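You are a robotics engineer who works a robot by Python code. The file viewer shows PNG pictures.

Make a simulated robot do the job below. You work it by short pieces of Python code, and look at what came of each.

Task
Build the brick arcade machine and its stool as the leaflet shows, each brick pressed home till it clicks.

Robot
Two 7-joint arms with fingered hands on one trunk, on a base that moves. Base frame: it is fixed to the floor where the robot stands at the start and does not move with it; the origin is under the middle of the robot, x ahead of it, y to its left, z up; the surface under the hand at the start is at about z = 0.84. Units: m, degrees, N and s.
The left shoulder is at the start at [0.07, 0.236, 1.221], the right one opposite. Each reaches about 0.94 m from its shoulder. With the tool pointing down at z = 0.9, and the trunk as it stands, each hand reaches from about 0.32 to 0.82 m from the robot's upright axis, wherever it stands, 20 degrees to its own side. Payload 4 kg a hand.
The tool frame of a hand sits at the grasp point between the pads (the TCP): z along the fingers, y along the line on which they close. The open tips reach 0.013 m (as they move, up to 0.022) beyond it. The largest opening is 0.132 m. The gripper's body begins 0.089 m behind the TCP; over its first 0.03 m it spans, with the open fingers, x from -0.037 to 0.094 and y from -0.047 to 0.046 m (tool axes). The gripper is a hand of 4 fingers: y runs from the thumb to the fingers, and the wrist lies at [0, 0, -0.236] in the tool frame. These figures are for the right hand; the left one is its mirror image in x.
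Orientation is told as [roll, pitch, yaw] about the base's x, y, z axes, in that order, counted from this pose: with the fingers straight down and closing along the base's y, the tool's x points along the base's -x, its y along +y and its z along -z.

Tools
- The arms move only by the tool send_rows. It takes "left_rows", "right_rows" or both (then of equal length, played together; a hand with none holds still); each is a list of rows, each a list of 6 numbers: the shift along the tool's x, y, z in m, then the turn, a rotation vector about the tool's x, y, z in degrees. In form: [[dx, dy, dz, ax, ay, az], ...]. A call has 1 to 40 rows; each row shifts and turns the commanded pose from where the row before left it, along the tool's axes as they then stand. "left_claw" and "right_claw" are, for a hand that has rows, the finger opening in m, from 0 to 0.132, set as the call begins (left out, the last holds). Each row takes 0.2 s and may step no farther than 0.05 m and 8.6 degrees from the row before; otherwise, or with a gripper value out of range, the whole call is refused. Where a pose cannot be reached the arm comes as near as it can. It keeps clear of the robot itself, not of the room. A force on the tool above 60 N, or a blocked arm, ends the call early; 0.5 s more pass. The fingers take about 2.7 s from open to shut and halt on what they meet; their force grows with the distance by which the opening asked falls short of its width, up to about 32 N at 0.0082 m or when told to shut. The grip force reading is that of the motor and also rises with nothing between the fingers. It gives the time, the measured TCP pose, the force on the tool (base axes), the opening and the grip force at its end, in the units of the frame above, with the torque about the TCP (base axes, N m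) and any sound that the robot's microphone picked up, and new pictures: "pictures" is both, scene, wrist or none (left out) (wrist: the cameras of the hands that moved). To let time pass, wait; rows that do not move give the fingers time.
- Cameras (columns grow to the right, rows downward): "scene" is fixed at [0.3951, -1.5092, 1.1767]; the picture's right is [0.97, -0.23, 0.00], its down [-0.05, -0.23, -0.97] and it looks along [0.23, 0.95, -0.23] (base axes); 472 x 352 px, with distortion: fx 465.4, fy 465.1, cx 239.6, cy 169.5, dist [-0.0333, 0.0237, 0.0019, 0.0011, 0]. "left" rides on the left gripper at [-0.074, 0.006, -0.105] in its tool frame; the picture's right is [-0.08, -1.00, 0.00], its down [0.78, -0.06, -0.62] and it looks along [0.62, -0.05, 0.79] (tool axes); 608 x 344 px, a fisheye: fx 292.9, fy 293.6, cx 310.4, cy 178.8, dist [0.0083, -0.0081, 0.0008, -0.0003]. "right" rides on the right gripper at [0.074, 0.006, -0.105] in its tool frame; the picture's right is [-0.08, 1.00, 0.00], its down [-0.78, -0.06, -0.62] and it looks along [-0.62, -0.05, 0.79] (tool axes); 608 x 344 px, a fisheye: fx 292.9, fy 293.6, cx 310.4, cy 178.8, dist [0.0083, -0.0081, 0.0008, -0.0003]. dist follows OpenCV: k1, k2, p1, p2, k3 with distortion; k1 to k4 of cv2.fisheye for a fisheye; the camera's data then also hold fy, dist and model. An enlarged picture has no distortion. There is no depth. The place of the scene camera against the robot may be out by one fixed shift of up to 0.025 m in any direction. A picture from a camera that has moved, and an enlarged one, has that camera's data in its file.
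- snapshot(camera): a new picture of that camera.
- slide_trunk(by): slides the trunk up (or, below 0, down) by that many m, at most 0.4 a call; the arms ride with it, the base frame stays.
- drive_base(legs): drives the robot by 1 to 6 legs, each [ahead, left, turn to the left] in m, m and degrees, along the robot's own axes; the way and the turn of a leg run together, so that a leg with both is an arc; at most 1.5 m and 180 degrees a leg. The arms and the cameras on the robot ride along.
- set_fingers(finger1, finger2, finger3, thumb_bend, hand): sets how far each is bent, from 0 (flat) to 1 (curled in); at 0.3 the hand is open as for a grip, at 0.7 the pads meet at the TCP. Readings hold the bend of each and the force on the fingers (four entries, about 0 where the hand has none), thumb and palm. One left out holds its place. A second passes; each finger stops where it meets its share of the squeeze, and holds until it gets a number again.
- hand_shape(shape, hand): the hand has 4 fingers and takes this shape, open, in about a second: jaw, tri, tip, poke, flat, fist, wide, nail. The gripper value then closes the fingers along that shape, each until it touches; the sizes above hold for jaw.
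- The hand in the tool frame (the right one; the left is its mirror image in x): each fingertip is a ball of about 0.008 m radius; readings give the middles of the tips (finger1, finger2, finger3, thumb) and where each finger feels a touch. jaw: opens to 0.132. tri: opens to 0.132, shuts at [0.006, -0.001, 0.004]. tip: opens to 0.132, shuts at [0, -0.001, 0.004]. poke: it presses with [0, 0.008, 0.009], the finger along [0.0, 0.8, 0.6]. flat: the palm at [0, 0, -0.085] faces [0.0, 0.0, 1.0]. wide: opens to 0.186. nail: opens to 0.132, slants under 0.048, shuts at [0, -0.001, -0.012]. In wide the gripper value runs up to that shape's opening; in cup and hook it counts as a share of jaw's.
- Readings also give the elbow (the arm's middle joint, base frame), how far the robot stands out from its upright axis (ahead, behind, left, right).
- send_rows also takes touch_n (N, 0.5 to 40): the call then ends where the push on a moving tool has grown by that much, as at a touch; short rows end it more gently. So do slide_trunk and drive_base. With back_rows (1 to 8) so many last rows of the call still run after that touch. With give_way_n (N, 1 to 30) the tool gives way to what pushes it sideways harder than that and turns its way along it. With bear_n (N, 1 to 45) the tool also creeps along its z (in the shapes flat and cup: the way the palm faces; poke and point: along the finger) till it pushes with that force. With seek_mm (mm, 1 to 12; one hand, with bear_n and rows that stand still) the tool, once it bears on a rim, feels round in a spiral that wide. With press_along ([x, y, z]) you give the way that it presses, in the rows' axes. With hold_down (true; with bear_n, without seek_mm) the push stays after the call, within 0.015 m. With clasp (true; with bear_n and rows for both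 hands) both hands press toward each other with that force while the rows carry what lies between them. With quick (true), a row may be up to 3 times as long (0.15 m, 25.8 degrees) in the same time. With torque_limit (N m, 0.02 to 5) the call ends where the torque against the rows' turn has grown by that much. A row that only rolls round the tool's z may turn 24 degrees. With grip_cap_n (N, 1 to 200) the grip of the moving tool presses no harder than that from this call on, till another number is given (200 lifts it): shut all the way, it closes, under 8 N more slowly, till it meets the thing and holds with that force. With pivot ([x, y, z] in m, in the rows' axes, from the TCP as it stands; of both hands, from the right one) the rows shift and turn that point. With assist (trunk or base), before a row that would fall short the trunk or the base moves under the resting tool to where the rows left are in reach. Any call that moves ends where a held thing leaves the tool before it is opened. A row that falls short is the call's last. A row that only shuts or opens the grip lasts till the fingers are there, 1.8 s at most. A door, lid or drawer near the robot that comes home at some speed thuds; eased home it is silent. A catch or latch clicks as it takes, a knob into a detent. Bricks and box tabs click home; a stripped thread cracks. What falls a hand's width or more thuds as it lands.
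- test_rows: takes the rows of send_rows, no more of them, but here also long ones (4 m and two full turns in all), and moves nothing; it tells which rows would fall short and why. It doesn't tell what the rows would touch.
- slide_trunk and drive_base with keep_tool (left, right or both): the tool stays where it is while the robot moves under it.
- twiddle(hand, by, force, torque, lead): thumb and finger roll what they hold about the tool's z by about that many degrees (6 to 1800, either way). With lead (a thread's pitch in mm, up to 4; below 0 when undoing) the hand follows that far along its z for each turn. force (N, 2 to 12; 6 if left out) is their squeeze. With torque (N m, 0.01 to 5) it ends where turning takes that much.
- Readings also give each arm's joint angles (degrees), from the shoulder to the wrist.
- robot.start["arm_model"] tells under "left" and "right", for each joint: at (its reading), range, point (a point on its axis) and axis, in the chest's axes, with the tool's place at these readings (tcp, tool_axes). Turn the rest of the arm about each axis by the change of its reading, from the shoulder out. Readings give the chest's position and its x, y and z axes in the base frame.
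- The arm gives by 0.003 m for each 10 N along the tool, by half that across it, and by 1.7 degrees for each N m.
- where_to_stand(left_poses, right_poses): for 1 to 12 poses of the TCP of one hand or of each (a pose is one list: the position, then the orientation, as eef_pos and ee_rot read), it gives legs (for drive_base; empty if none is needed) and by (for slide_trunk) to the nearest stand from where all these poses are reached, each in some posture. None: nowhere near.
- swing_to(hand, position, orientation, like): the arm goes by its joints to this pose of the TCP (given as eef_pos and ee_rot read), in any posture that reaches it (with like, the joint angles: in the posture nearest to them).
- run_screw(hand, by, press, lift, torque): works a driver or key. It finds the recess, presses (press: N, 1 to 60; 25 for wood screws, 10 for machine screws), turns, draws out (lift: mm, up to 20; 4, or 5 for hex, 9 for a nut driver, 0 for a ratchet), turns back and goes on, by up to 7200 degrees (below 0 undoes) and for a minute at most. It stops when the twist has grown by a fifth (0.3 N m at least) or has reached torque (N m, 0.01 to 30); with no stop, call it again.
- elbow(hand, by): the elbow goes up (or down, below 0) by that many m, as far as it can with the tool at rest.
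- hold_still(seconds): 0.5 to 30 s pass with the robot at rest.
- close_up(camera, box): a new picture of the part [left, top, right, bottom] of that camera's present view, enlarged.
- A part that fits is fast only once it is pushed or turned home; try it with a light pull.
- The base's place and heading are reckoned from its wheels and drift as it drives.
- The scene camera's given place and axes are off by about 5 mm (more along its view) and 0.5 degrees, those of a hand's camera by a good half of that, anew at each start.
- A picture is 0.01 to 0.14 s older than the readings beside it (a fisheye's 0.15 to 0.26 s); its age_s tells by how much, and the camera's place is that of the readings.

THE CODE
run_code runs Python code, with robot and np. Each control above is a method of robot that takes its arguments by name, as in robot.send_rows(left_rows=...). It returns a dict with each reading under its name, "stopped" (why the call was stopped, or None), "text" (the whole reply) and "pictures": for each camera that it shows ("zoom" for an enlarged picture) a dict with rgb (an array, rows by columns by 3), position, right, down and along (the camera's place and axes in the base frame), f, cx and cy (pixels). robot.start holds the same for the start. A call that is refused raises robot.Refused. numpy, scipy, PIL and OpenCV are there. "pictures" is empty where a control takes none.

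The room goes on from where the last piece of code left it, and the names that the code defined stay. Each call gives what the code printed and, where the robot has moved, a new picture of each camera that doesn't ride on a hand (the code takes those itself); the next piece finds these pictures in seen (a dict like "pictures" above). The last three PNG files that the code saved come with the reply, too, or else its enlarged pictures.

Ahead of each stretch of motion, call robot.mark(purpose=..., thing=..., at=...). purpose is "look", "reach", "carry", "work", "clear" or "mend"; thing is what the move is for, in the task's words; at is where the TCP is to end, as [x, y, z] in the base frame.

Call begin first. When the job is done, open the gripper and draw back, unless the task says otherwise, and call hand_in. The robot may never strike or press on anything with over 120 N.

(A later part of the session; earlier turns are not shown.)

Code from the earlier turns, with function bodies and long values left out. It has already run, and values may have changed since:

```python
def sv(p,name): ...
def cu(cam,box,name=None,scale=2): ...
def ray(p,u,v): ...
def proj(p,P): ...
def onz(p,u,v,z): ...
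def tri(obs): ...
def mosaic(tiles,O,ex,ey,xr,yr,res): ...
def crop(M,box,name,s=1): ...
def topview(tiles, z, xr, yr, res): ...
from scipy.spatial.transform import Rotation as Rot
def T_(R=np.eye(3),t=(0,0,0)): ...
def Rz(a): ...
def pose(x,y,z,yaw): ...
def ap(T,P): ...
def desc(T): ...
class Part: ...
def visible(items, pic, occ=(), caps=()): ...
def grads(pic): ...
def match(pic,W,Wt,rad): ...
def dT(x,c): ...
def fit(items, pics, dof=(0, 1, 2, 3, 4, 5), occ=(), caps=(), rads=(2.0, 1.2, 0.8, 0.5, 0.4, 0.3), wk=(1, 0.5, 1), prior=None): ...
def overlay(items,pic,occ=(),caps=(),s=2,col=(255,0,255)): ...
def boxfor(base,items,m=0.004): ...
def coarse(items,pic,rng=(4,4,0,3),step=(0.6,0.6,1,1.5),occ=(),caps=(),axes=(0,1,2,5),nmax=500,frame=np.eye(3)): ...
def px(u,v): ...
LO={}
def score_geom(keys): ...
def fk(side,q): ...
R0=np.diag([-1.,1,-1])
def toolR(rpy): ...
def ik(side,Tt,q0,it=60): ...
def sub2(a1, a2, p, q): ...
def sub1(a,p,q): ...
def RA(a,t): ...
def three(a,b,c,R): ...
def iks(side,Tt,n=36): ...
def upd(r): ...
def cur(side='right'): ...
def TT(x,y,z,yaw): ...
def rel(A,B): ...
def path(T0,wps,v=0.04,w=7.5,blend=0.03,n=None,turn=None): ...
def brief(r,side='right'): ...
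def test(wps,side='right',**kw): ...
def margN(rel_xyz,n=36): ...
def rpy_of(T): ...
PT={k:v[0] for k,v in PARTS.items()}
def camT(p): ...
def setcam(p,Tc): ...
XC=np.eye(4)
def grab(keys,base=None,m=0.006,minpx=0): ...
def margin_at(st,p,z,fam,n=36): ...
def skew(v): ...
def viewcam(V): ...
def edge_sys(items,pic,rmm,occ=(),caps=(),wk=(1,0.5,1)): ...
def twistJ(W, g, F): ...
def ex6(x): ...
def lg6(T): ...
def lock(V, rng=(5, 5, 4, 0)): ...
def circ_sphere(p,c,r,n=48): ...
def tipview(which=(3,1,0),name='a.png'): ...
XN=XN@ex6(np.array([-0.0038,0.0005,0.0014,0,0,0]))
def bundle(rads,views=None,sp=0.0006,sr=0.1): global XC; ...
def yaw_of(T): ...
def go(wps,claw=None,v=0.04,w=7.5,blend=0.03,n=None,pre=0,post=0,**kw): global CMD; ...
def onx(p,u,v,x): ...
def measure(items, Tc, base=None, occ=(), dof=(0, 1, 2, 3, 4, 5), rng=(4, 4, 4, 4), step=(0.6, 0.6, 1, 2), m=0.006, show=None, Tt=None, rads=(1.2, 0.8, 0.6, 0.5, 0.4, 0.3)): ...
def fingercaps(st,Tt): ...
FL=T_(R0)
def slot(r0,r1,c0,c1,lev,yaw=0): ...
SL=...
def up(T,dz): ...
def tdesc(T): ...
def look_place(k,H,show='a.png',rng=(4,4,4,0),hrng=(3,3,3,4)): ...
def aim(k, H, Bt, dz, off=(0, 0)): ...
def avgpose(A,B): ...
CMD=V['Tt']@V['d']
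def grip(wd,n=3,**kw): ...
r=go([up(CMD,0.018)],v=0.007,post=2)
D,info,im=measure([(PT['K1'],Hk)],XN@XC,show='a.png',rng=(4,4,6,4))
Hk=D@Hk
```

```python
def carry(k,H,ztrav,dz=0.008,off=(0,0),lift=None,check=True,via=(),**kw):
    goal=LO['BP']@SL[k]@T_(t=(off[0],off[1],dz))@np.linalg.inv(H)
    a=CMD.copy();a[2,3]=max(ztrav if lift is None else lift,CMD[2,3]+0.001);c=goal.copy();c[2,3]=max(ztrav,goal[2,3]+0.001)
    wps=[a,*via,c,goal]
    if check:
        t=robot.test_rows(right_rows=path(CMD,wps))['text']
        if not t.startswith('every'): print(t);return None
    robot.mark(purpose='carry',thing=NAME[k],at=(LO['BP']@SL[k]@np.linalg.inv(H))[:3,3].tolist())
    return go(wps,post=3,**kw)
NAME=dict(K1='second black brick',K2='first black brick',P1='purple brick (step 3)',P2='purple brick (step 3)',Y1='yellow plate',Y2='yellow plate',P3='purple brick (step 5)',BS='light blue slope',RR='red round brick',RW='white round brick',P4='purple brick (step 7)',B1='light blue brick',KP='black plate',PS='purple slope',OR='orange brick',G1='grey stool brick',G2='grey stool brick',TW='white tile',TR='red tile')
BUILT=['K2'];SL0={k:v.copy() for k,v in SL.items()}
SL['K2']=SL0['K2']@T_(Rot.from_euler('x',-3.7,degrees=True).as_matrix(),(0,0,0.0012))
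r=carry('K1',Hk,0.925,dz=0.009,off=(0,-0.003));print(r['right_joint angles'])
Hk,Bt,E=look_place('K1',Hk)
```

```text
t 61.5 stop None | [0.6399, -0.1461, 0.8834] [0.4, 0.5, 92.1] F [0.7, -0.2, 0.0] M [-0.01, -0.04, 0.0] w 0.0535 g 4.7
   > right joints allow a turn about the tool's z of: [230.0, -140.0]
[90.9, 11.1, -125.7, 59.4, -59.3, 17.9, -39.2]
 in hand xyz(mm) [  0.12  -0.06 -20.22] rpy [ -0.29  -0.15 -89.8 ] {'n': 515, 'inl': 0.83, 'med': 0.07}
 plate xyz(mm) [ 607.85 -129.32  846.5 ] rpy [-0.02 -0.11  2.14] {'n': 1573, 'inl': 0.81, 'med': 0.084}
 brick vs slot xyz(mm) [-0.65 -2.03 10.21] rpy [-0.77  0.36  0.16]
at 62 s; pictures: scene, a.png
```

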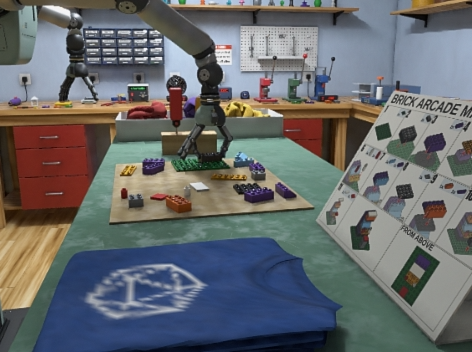

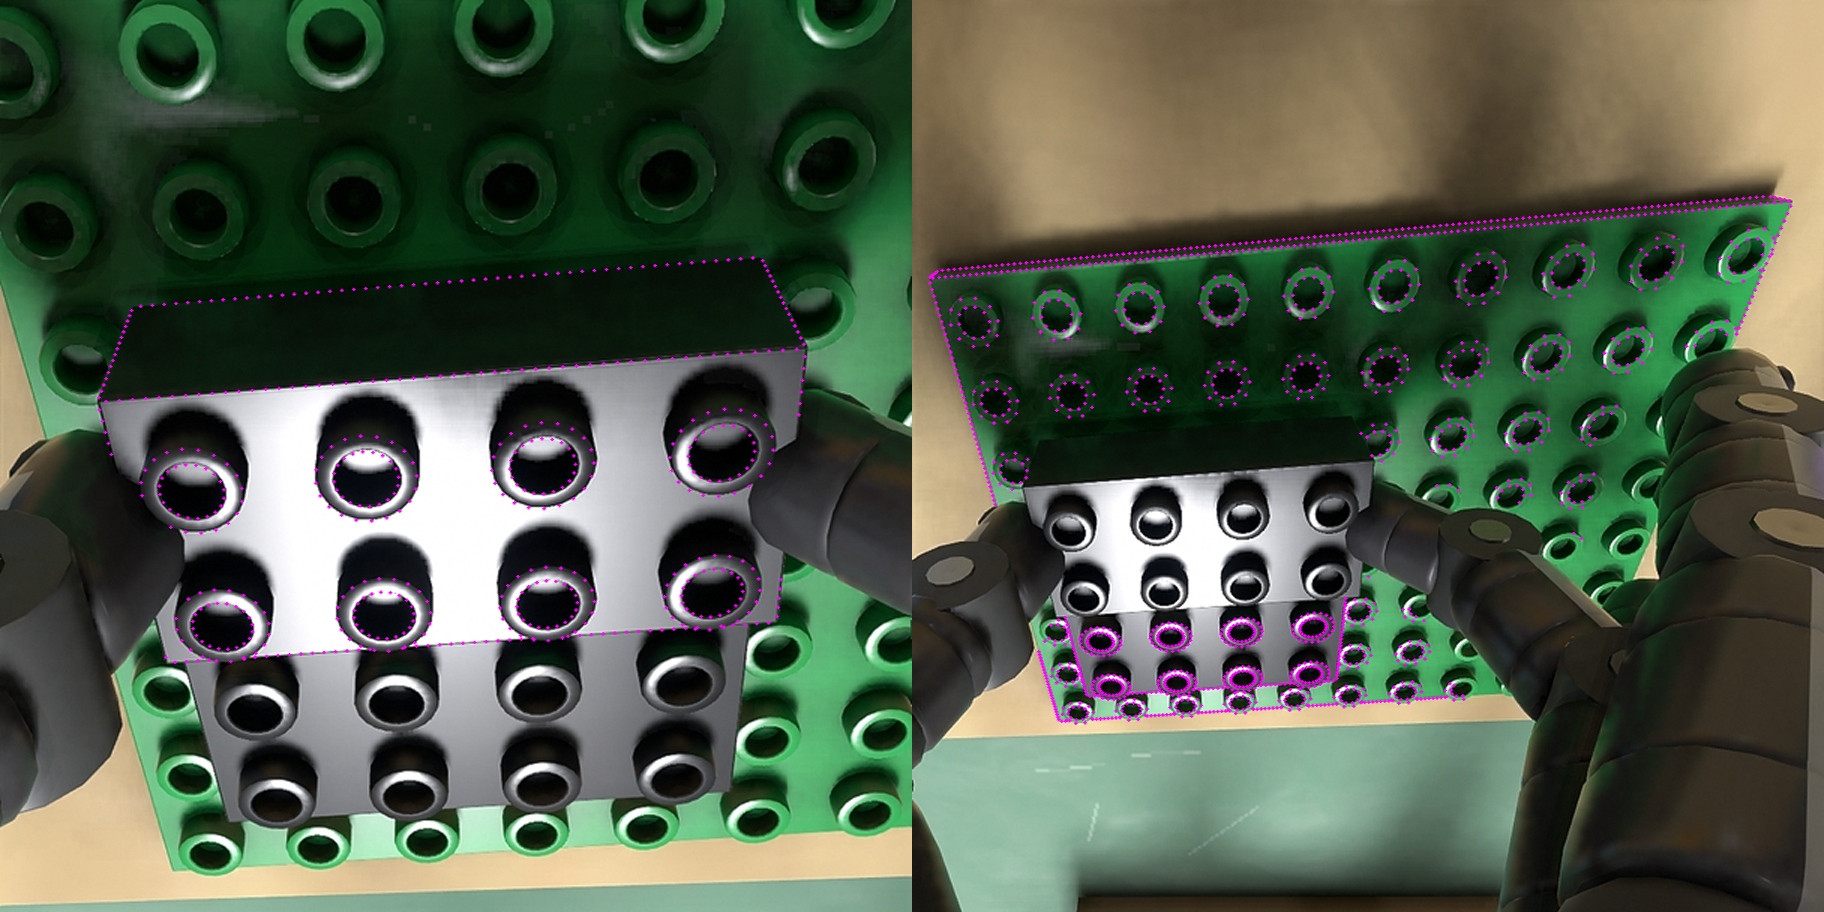

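```python
def setdown(k,H,Bt,dz=0.0005,post=2,off=(0,0),**kw):
    global CMD
    a=aim(k,H,Bt,0.0062,off);c=aim(k,H,Bt,dz,off)
    n2=max(2,int(np.ceil((0.0062-dz)/0.003)))
    rows=path(CMD,[a],n=2)+[[0]*6]+path(a,[c],n=n2)+[[0]*6]*post
    r=upd(robot.send_rows(right_rows=rows,**kw));brief(r);CMD=c if not r['stopped'] else cur()
    print('  mean',r.get('right_mean force'),'ff',r['right_finger forces'],r['right_fingertips']);return r
r=setdown('K1',Hk,Bt,dz=-0.001,post=3)
Hk,Bt,E=look_place('K1',Hk,hrng=(3,3,5,3))
```

```text
t 63.4 stop None | [0.6411, -0.1438, 0.874] [-0.3, 0.0, 92.1] F [0.3, 0.5, 6.3] M [0.04, 0.01, 0.05] w 0.0547 g 5.1
   > right joints allow a turn about the tool's z of: [240.0, -140.0]
  mean [0.64, -0.35, 6.43] ff [0.0, 2.6, 0.0, 0.0, 2.6, 0.1] [[0.0235, 0.0873, 0.0], [-0.0005, 0.0358, 0.005], [-0.0225, 0.0896, -0.0016], [-0.0002, -0.0361, 0.002]]
 in hand xyz(mm) [ -0.49   0.96 -18.38] rpy [ -0.88   0.08 -90.13] {'n': 520, 'inl': 0.84, 'med': 0.061}
 plate xyz(mm) [ 607.7  -129.82  846.64] rpy [-0.12 -0.09  2.15] {'n': 1584, 'inl': 0.8, 'med': 0.09}
 brick vs slot xyz(mm) [0.   0.27 2.49] rpy [-0.75 -0.13 -0.17]
at 63 s; pictures: scene, a.png
```

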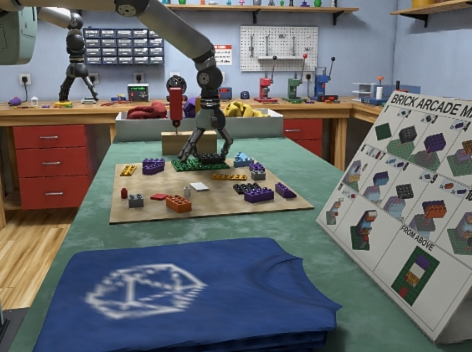

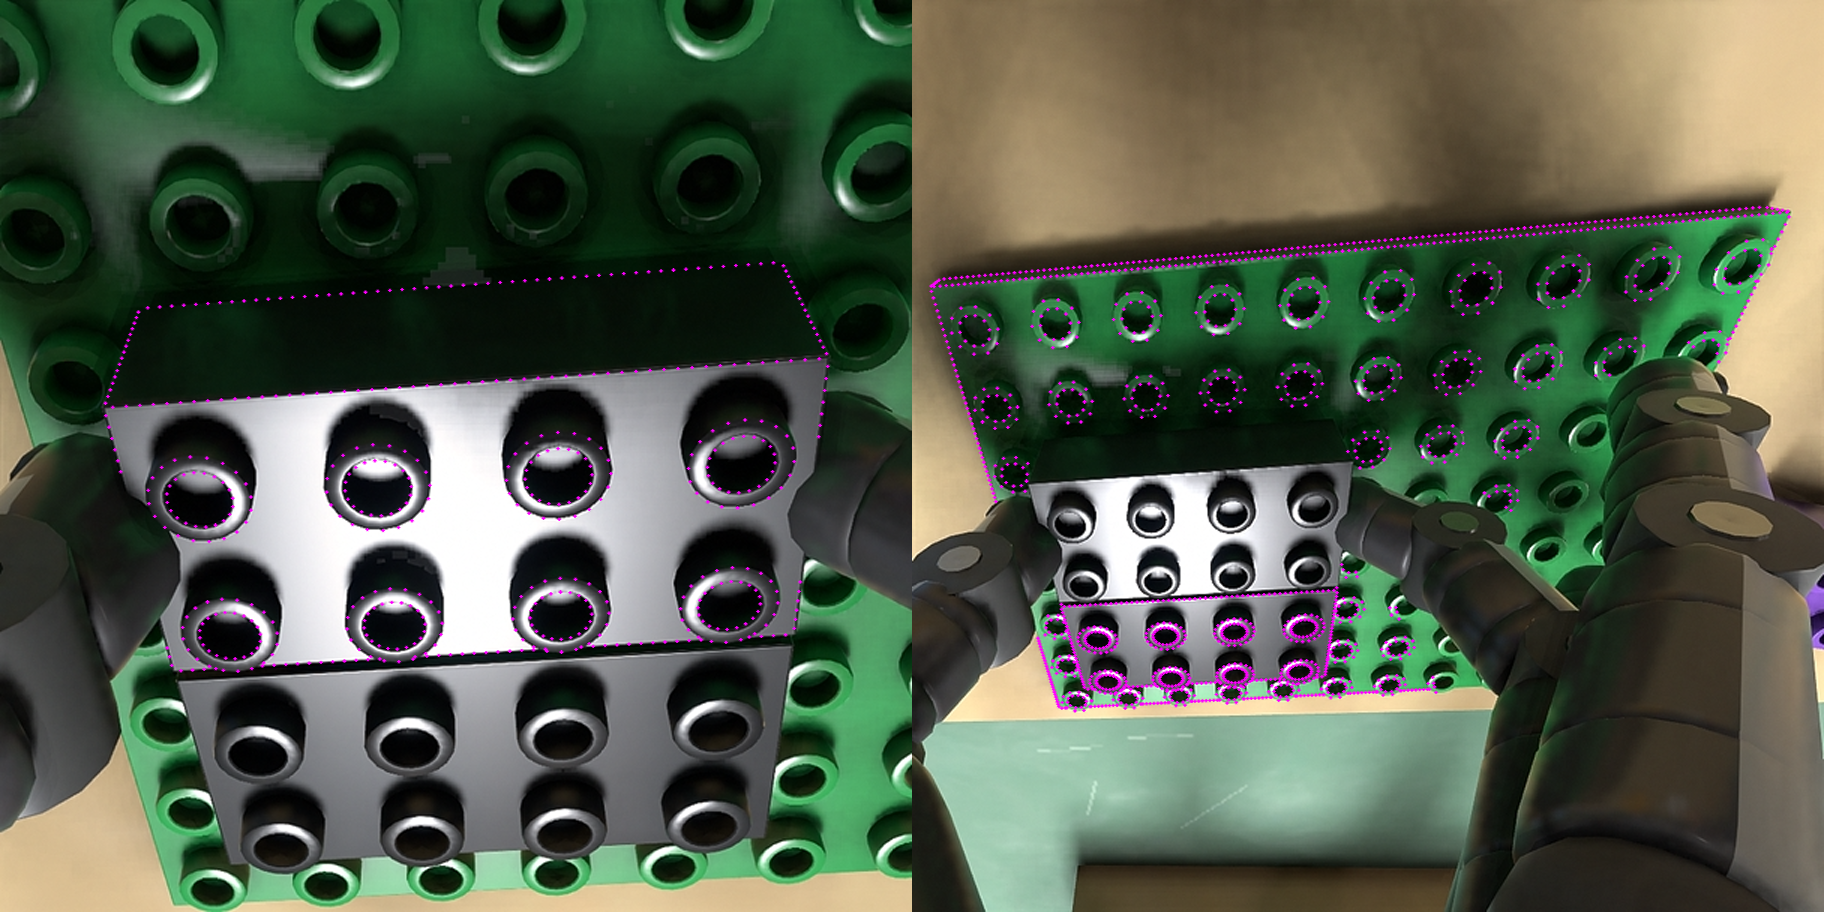

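```python
robot.mark(purpose='work',thing='second black brick',at=[0.641,-0.144,0.870])
r=go([up(CMD,-0.005)],n=3,post=3);print('  mean',r.get('right_mean force'),'ff',r['right_finger forces'],r['right_fingertips'],r.get('right_touch'))
Hk,Bt,E=look_place('K1',Hk,hrng=(3,3,5,3))
```

```text
t 64.7 stop None | [0.6405, -0.1429, 0.8703] [-0.7, 0.0, 92.2] F [-0.8, -0.5, 10.6] M [-0.03, -0.35, 0.05] w 0.0545 g 5.4
   > right joints allow a turn about the tool's z of: [240.0, -140.0]
  mean [-0.55, -0.53, 10.37] ff [0.0, 3.6, 0.1, 0.1, 3.8, 0.0] [[0.0235, 0.0873, 0.0], [-0.0005, 0.0358, 0.005], [-0.0225, 0.0896, -0.0016], [-0.0002, -0.0361, 0.002]] [None, [-0.0002, 0.0337, 0.0049], None, [0.0012, -0.0339, 0.0065]]
 in hand xyz(mm) [ -0.4    1.44 -14.66] rpy [ -1.15  -1.27 -90.04] {'n': 521, 'inl': 0.82, 'med': 0.06}
 plate xyz(mm) [ 606.74 -128.74  846.51] rpy [-0.07 -0.17  2.27] {'n': 1567, 'inl': 0.77, 'med': 0.094}
 brick vs slot xyz(mm) [-0.06  0.11  2.6 ] rpy [-1.08 -1.8  -0.11]
at 65 s; pictures: scene, a.png
```

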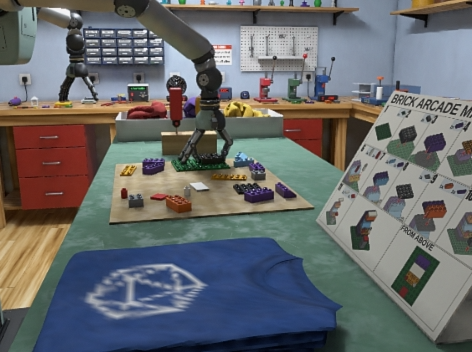

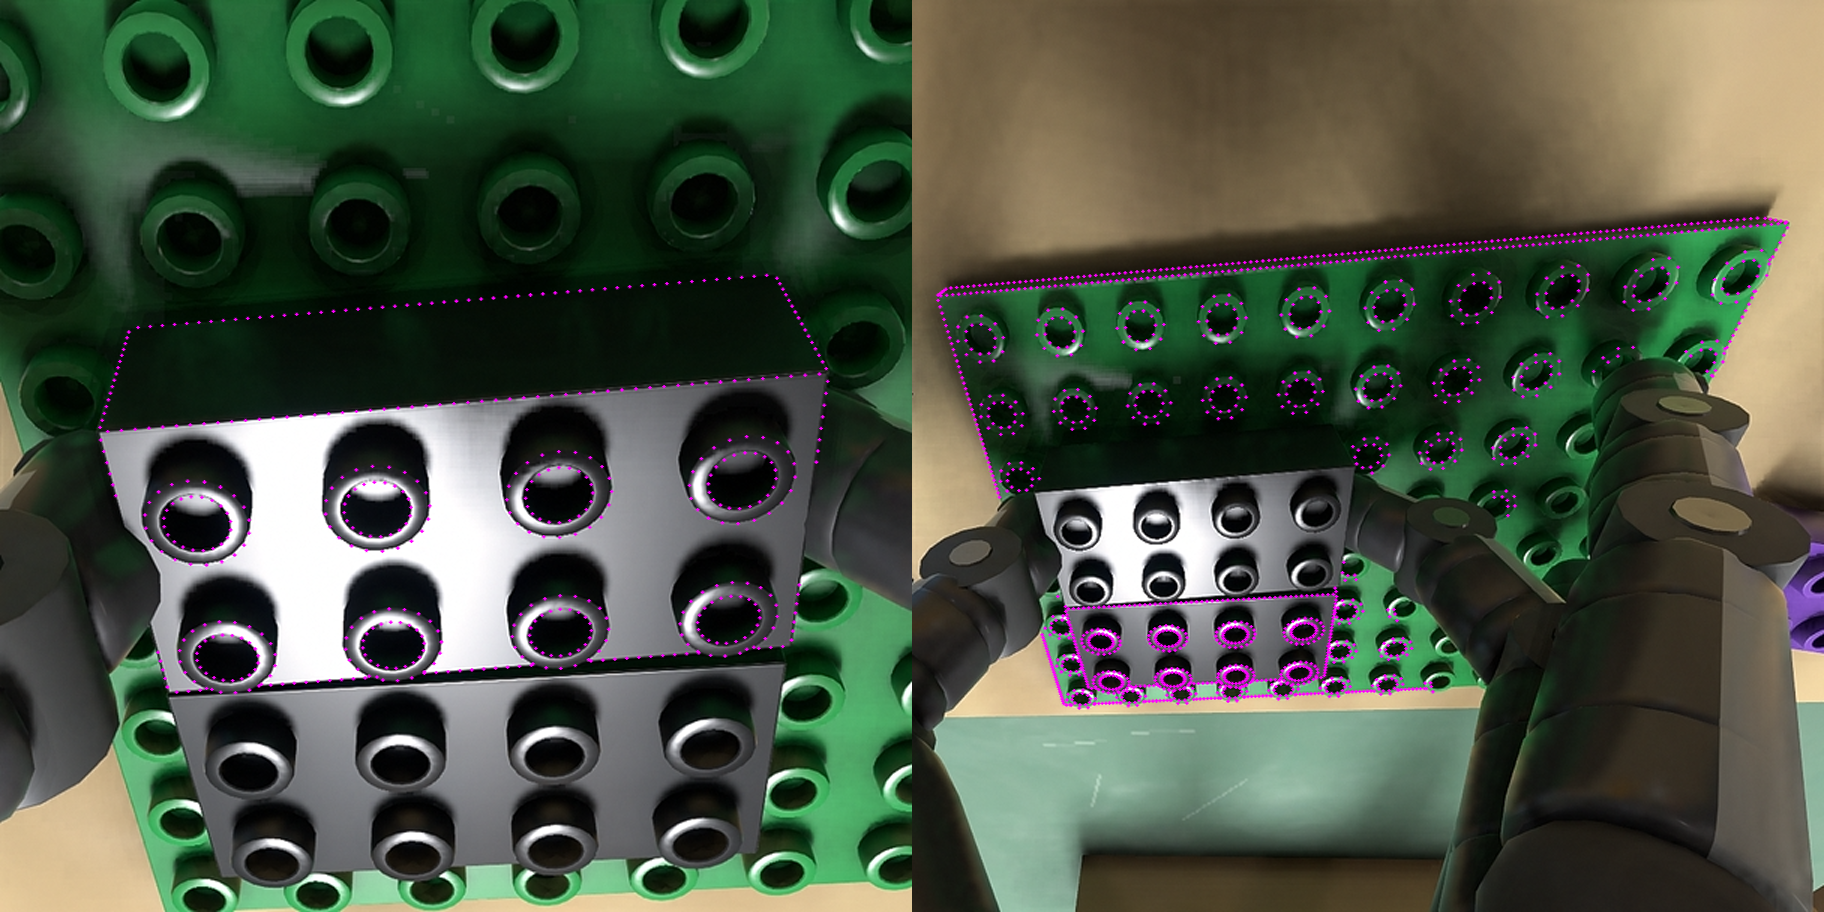

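```python
TOOLY=90
def toolpose(Tslot,ang,x=0,y=0,z=0): return Tslot@T_(t=(x,y,z))@T_(Rz(ang)@R0)
# where the plate is in the frame of my commands (free-air estimate from the hover)
Bc=cur()@Bt;Bc=pose(Bc[0,3],Bc[1,3],Bc[2,3],yaw_of(Bc));print(tdesc(CMD),desc(Bc))
top=toolpose(LO['BP']@SL['K1'],90,z=0.0041+0.0233+0.013+0.003)
a=up(CMD,0.006)
r=go([a],n=1,post=1,claw=0.070)
mid=a.copy();mid[2,3]=top[2,3]-0.004
r=go([mid,top],v=0.012,blend=0.004)
r=grip(0.0145,n=1,grip_cap_n=200)
r=upd(robot.hold_still(seconds=0.5));print(r['right_gripper_width'],r['right_fingertips'])
Hk=np.linalg.inv(cur())@LO['BP']@SL['K1']@T_(t=(0,0,.003))
Hk,Bt,E=look_place('K1',Hk,hrng=(3,3,4,3))
```

```text
xyz(mm) [ 641.35 -144.37  865.82] rpy [ 0.11 -0.39 92.1 ] xyz(mm) [ 606.74 -128.74  846.51] rpy [0.   0.   2.27]
t 65.6 stop None | [0.6409, -0.1439, 0.8706] [-0.1, -0.2, 92.3] F [0.3, -0.2, 0.8] M [-0.01, 0.0, 0.0] w 0.0684 g 0.1
   > right joints allow a turn about the tool's z of: [240.0, -140.0]
t 66.7 stop None | [0.6407, -0.1449, 0.8974] [-0.2, -0.1, 92.2] F [0.2, 0.4, -0.8] M [0.02, 0.01, 0.0] w 0.069 g 0.1
   > right joints allow a turn about the tool's z of: [230.0, -150.0]
t 68.7 stop None | [0.6405, -0.1448, 0.8969] [-0.1, -0.1, 92.2] F [0.7, -0.6, 0.1] M [-0.01, -0.01, -0.02] w 0.0132 g 0.0
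   > right joints allow a turn about the tool's z of: [230.0, -150.0]
  mean [0.11, -0.25, -0.16] ff [0.0, 0.0, 0.1, 0.0, 0.0, 0.1] [[0.0239, 0.0992, -0.009], [0.0001, 0.0141, 0.0053], [-0.0231, 0.1005, -0.0115], [0.0005, -0.0174, 0.0024]] None
0.0139 [[0.0239, 0.0992, -0.009], [0.0006, 0.0154, 0.0054], [-0.0231, 0.1005, -0.0115], [0.0004, -0.0163, 0.0039]]
 in hand xyz(mm) [ -1.29   0.04 -41.91] rpy [ -0.46  -1.43 -89.84] {'n': 377, 'inl': 0.93, 'med': 0.065}
 plate xyz(mm) [ 608.06 -131.41  845.85] rpy [-0.05 -0.07  2.27] {'n': 1552, 'inl': 0.86, 'med': 0.067}
 brick vs slot xyz(mm) [-0.07  0.01  2.69] rpy [-0.31 -1.46  0.09]
at 69 s; pictures: scene, a.png
```

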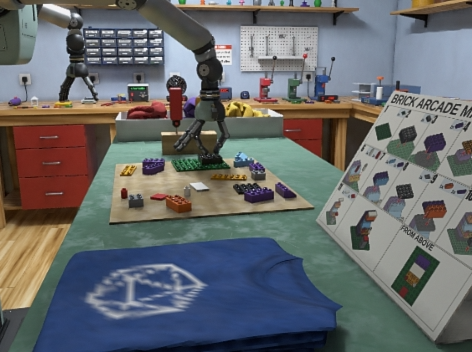

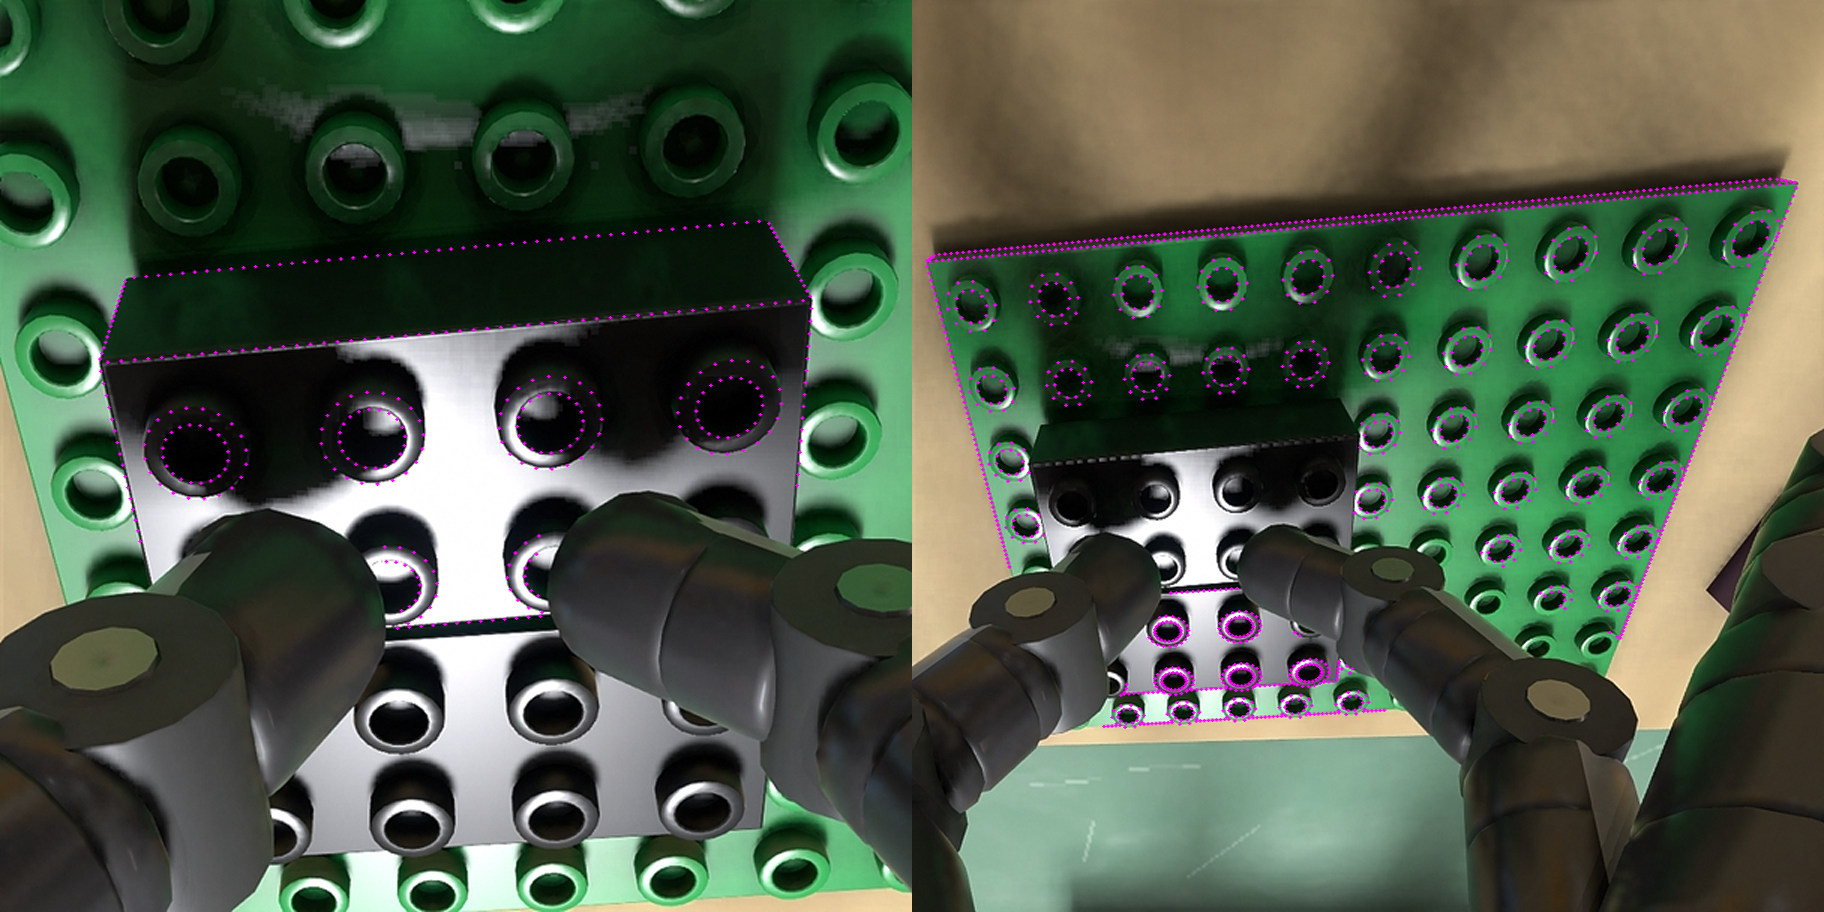

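```python
S=CMD@Bt@SL['K1']
pz=lambda z: toolpose(S,90,x=-0.0005,z=z)
print(tdesc(CMD),tdesc(pz(0.044)))
r=go([pz(0.040),pz(0.0275)],n=6,post=2);print('  mean',r.get('right_mean force'),'ff',r['right_finger forces'],r['right_fingertips'],r.get('right_touch'))
Hk=np.linalg.inv(cur())@LO['BP']@SL['K1']@T_(t=(0,0,.002))
Hk,Bt,E=look_place('K1',Hk,hrng=(3,3,4,3))
z=cu('scene',[165,125,244,184],'b.png',2)
```

```text
xyz(mm) [ 640.57 -143.25  896.5 ] rpy [ 0.    0.   92.29] xyz(mm) [ 640.17 -144.47  895.9 ] rpy [ 0.03  0.15 92.36]
t 70.9 stop None | [0.6404, -0.1445, 0.8869] [-0.5, 0.3, 92.5] F [-1.0, -1.7, 11.4] M [-0.01, -0.08, 0.0] w 0.0156 g 0.1
   > right joints allow a turn about the tool's z of: [230.0, -140.0]
  mean [-0.72, -1.35, 13.31] ff [0.0, 0.1, 0.0, 0.0, 0.0, 0.0] [[0.0239, 0.0992, -0.009], [-0.0005, 0.0146, 0.0037], [-0.0231, 0.1005, -0.0115], [0.0003, -0.0162, 0.0036]] None
 in hand xyz(mm) [ -0.05   0.12 -32.57] rpy [ -0.58   2.04 -90.32] {'n': 327, 'inl': 0.83, 'med': 0.059}
 plate xyz(mm) [ 608.07 -130.03  847.38] rpy [-0.09 -0.09  2.3 ] {'n': 1582, 'inl': 0.82, 'med': 0.075}
 brick vs slot xyz(mm) [-0.1   0.01  0.47] rpy [-0.79  1.63 -0.12]
at 71 s; pictures: scene, a.png, b.png
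```

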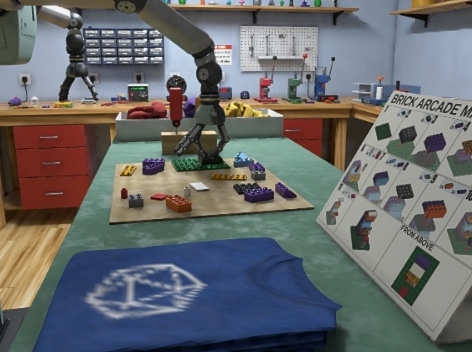

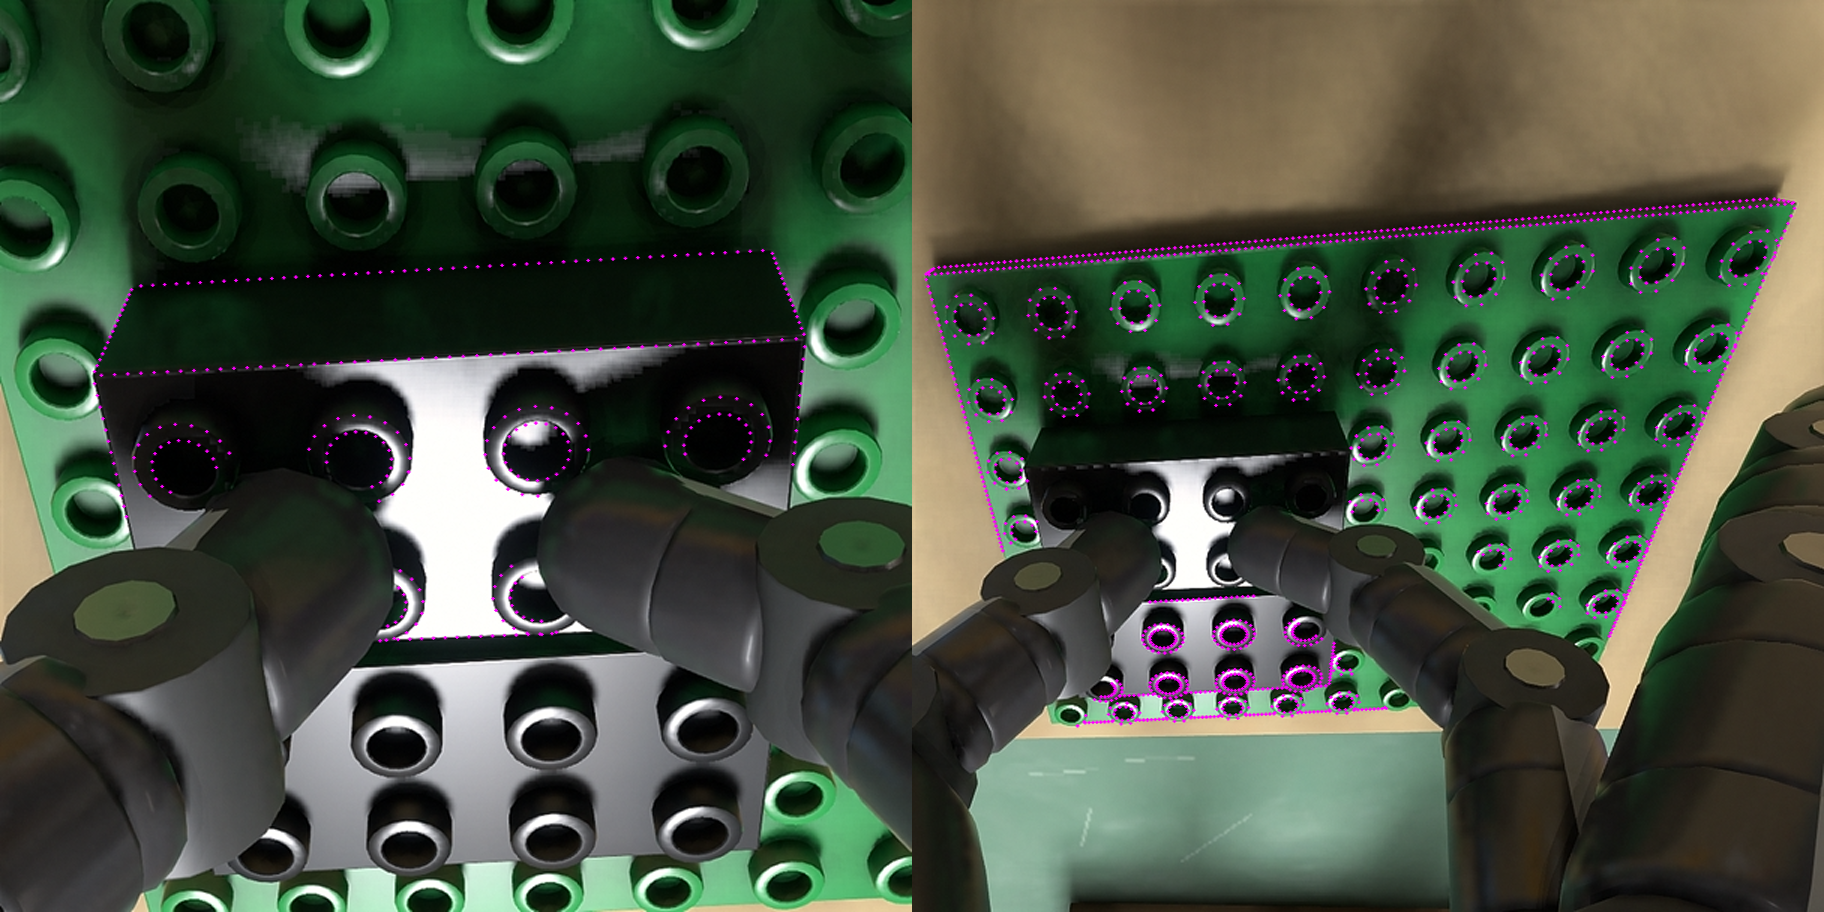

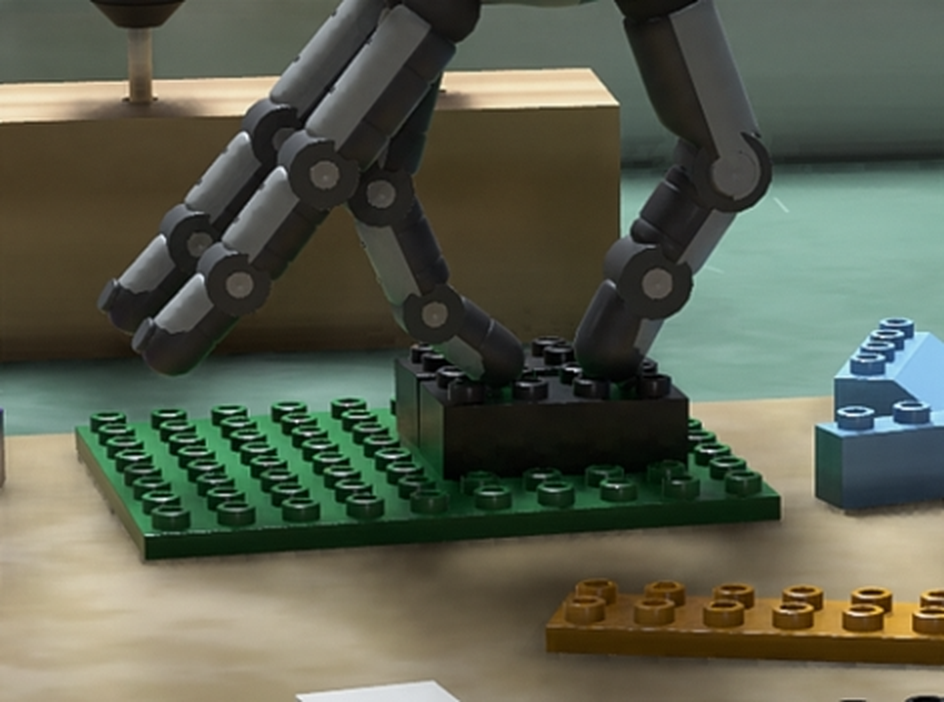

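```python
def pzt(S,ang,z,x=0,y=0,tilt=0):
    # tilt>0: the finger goes lower than the thumb
    T=toolpose(S,ang,x,y,z);c=np.array([0,0,0.013]);R=Rot.from_euler('x',tilt,degrees=True).as_matrix();return T@T_(R,c-R@c)
r=go([pzt(S,90,0.0225,x=-0.0005,tilt=2.5)],n=3,post=2);print('  mean',r.get('right_mean force'),'ff',r['right_finger forces'],r['right_fingertips'],r.get('right_touch'))
Hk,Bt,E=look_place('K1',Hk,hrng=(3,3,4,3))
```

```text
t 72.4 stop None | [0.6403, -0.1453, 0.8837] [-3.1, 0.6, 92.3] F [-1.0, -1.7, 18.5] M [-0.01, -0.06, 0.0] w 0.0171 g 5.0
   > right joints allow a turn about the tool's z of: [230.0, -150.0]
   > heard: click
  mean [-1.85, -2.51, 18.81] ff [0.1, 11.2, 0.1, 0.0, 9.8, 0.1] [[0.0225, 0.096, -0.0056], [0.0003, 0.0125, 0.0032], [-0.0226, 0.0981, -0.0079], [-0.0001, -0.0149, 0.002]] [None, [-0.0012, 0.01, 0.0099], None, [0.0009, -0.0159, 0.0128]]
 in hand xyz(mm) [ -0.05   0.81 -31.44] rpy [ -0.04   3.1  -90.21] {'n': 304, 'inl': 0.82, 'med': 0.053}
 plate xyz(mm) [ 608.73 -130.83  845.96] rpy [-0.06 -0.13  2.16] {'n': 1545, 'inl': 0.83, 'med': 0.078}
 brick vs slot xyz(mm) [-0.1  -0.04 -0.19] rpy [-0.57  0.13 -0.07]
at 72 s; pictures: scene, a.png
```

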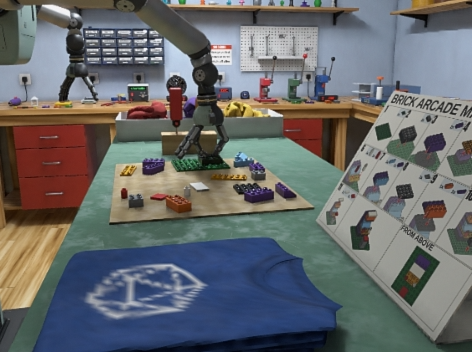

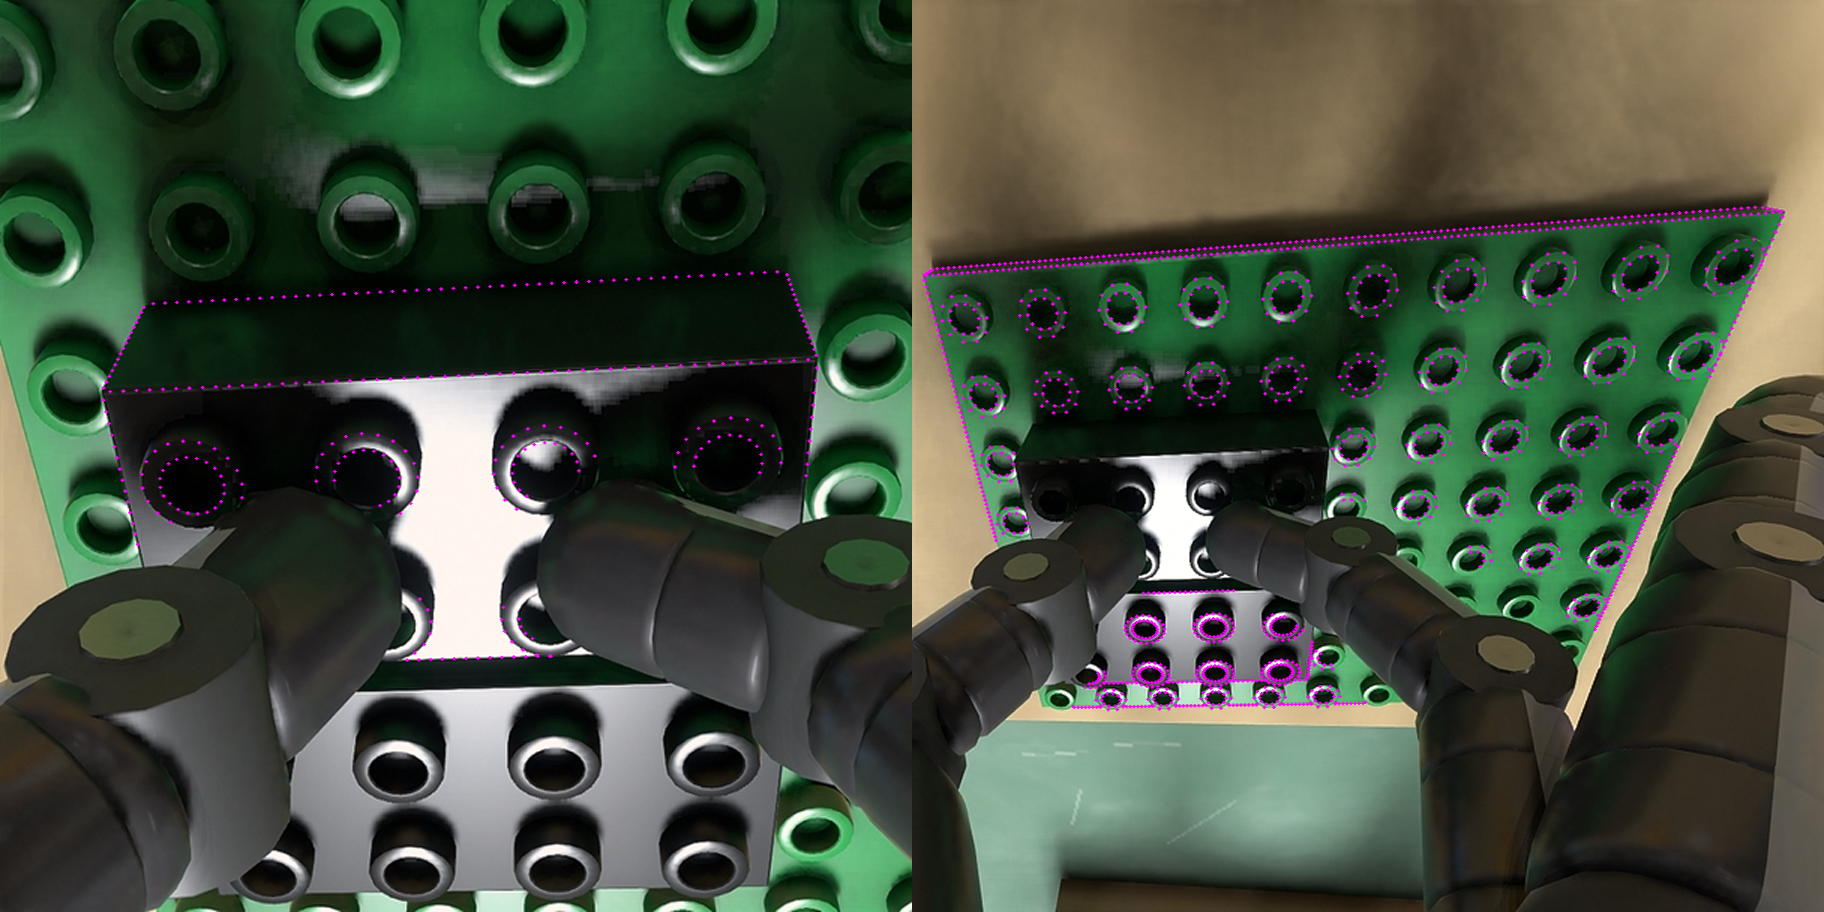

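```python
BUILT=['K1']
S2=S@np.linalg.inv(SL['K1'])@SL0['K2'];SL['K2']=SL0['K2'].copy()
robot.mark(purpose='work',thing='first black brick',at=pzt(S2,90,0.032)[:3,3].tolist())
a=pzt(S,90,0.043,x=-0.0005,tilt=2.5);b_=pzt(S2,90,0.043,x=-0.0005,y=0.0005,tilt=2.5);c=pzt(S2,90,0.036,x=-0.0005,y=0.0005,tilt=2.5);d=pzt(S2,90,0.0215,x=-0.0005,y=0.0005,tilt=2.5)
def sendrows(rows,end,**kw):
    global CMD
    r=upd(robot.send_rows(right_rows=rows,**kw));brief(r);CMD=end.copy() if not r['stopped'] else cur()
    print('  mean',r.get('right_mean force'),'ff',r['right_finger forces'],r['right_fingertips'][1],r['right_fingertips'][3]);return r
Z6=[[0]*6]
r=sendrows(path(CMD,[a,b_,c],v=0.012,blend=0.004)+Z6+path(c,[d],n=5)+Z6*2,d)
Hk=np.linalg.inv(cur())@LO['BP']@SL['K2']
Hk,Bt,E=look_place('K2',Hk,hrng=(3,3,4,3))
```

```text
t 74.0 stop stopped in row 6 (right hand): the held thing left the tool; the commanded pose is now the measured one | [0.6375, -0.1187, 0.8957] [-2.8, 0.5, 92.3] F [-0.6, -0.8, 0.4] M [0.01, -0.01, 0.05] w 0.0132 g 0.1
   > right joints allow a turn about the tool's z of: [230.0, -150.0]
   > stopped in row 6 (right hand): the held thing left the tool; the commanded pose is now the measured one
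  mean None ff [0.0, 0.0, 0.1, 0.0, 0.0, 0.0] [0.0002, 0.0149, 0.0055] [-0.0001, -0.0164, 0.0041]
 in hand xyz(mm) [  6.05   1.93 -43.02] rpy [ -1.35   2.52 -89.88] {'n': 320, 'inl': 0.36, 'med': 0.075}
 plate xyz(mm) [ 606.33 -131.58  846.78] rpy [ 0.09 -0.09  2.41] {'n': 1906, 'inl': 0.51, 'med': 0.066}
 brick vs slot xyz(mm) [-0.11  1.24 -0.67] rpy [-1.95 -0.19  0.01]
at 74 s; pictures: scene, a.png
```

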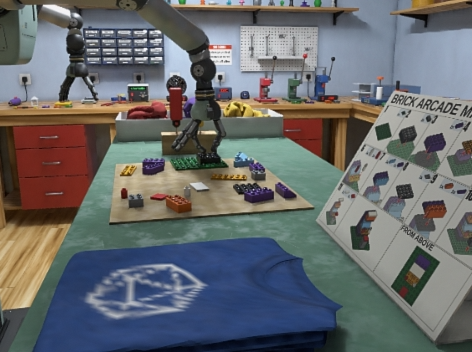

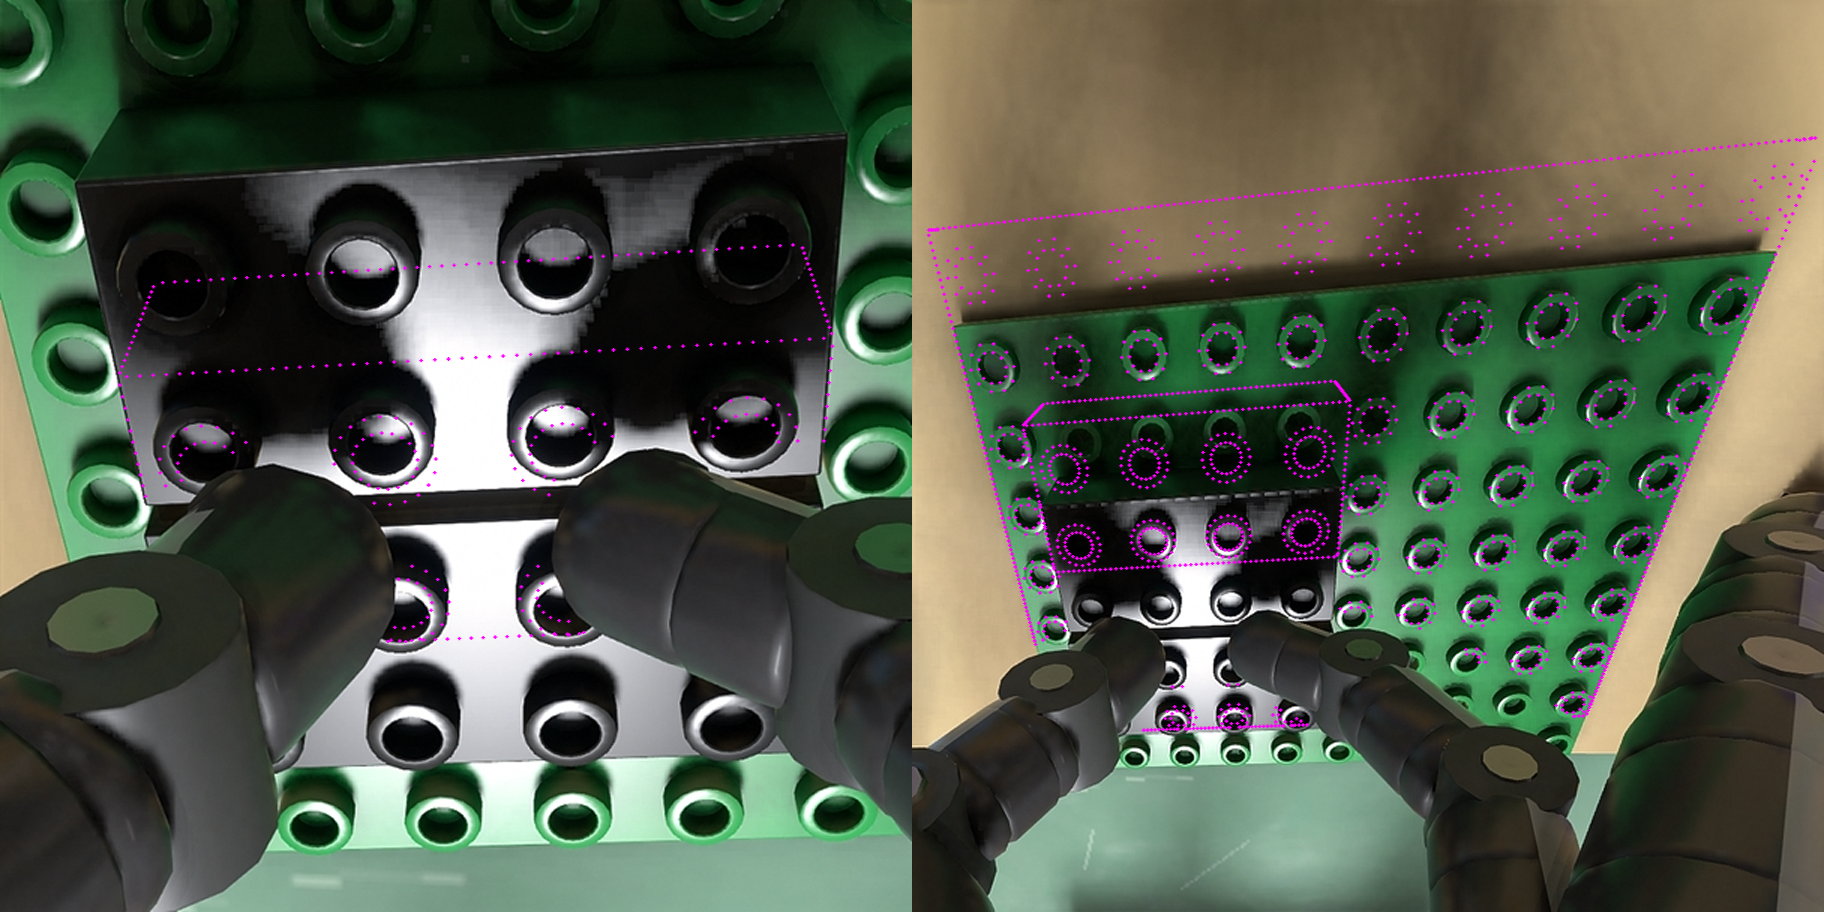

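```python
r=go([pzt(S2,90,0.042,x=-0.0005,y=0.0005,tilt=2.5)],n=2,post=3)
Hk=np.linalg.inv(cur())@LO['BP']@SL['K2']@T_(t=(0,0,.001))
Hk,Bt,E=look_place('K2',Hk,hrng=(3,3,4,3))
```

```text
t 75.2 stop None | [0.6386, -0.1108, 0.8941] [-2.3, 0.2, 92.5] F [-1.1, 0.2, 0.0] M [-0.01, 0.0, -0.04] w 0.0131 g 0.1
   > right joints allow a turn about the tool's z of: [230.0, -150.0]
 in hand xyz(mm) [ -0.58   2.42 -41.36] rpy [  2.41   2.27 -89.99] {'n': 369, 'inl': 0.53, 'med': 0.066}
 plate xyz(mm) [ 606.68 -129.86  845.94] rpy [-0.05 -0.    2.54] {'n': 1944, 'inl': 0.53, 'med': 0.067}
 brick vs slot xyz(mm) [-0.03  0.9   0.35] rpy [ 2.26 -0.03 -0.03]
at 75 s; pictures: scene, a.png
```

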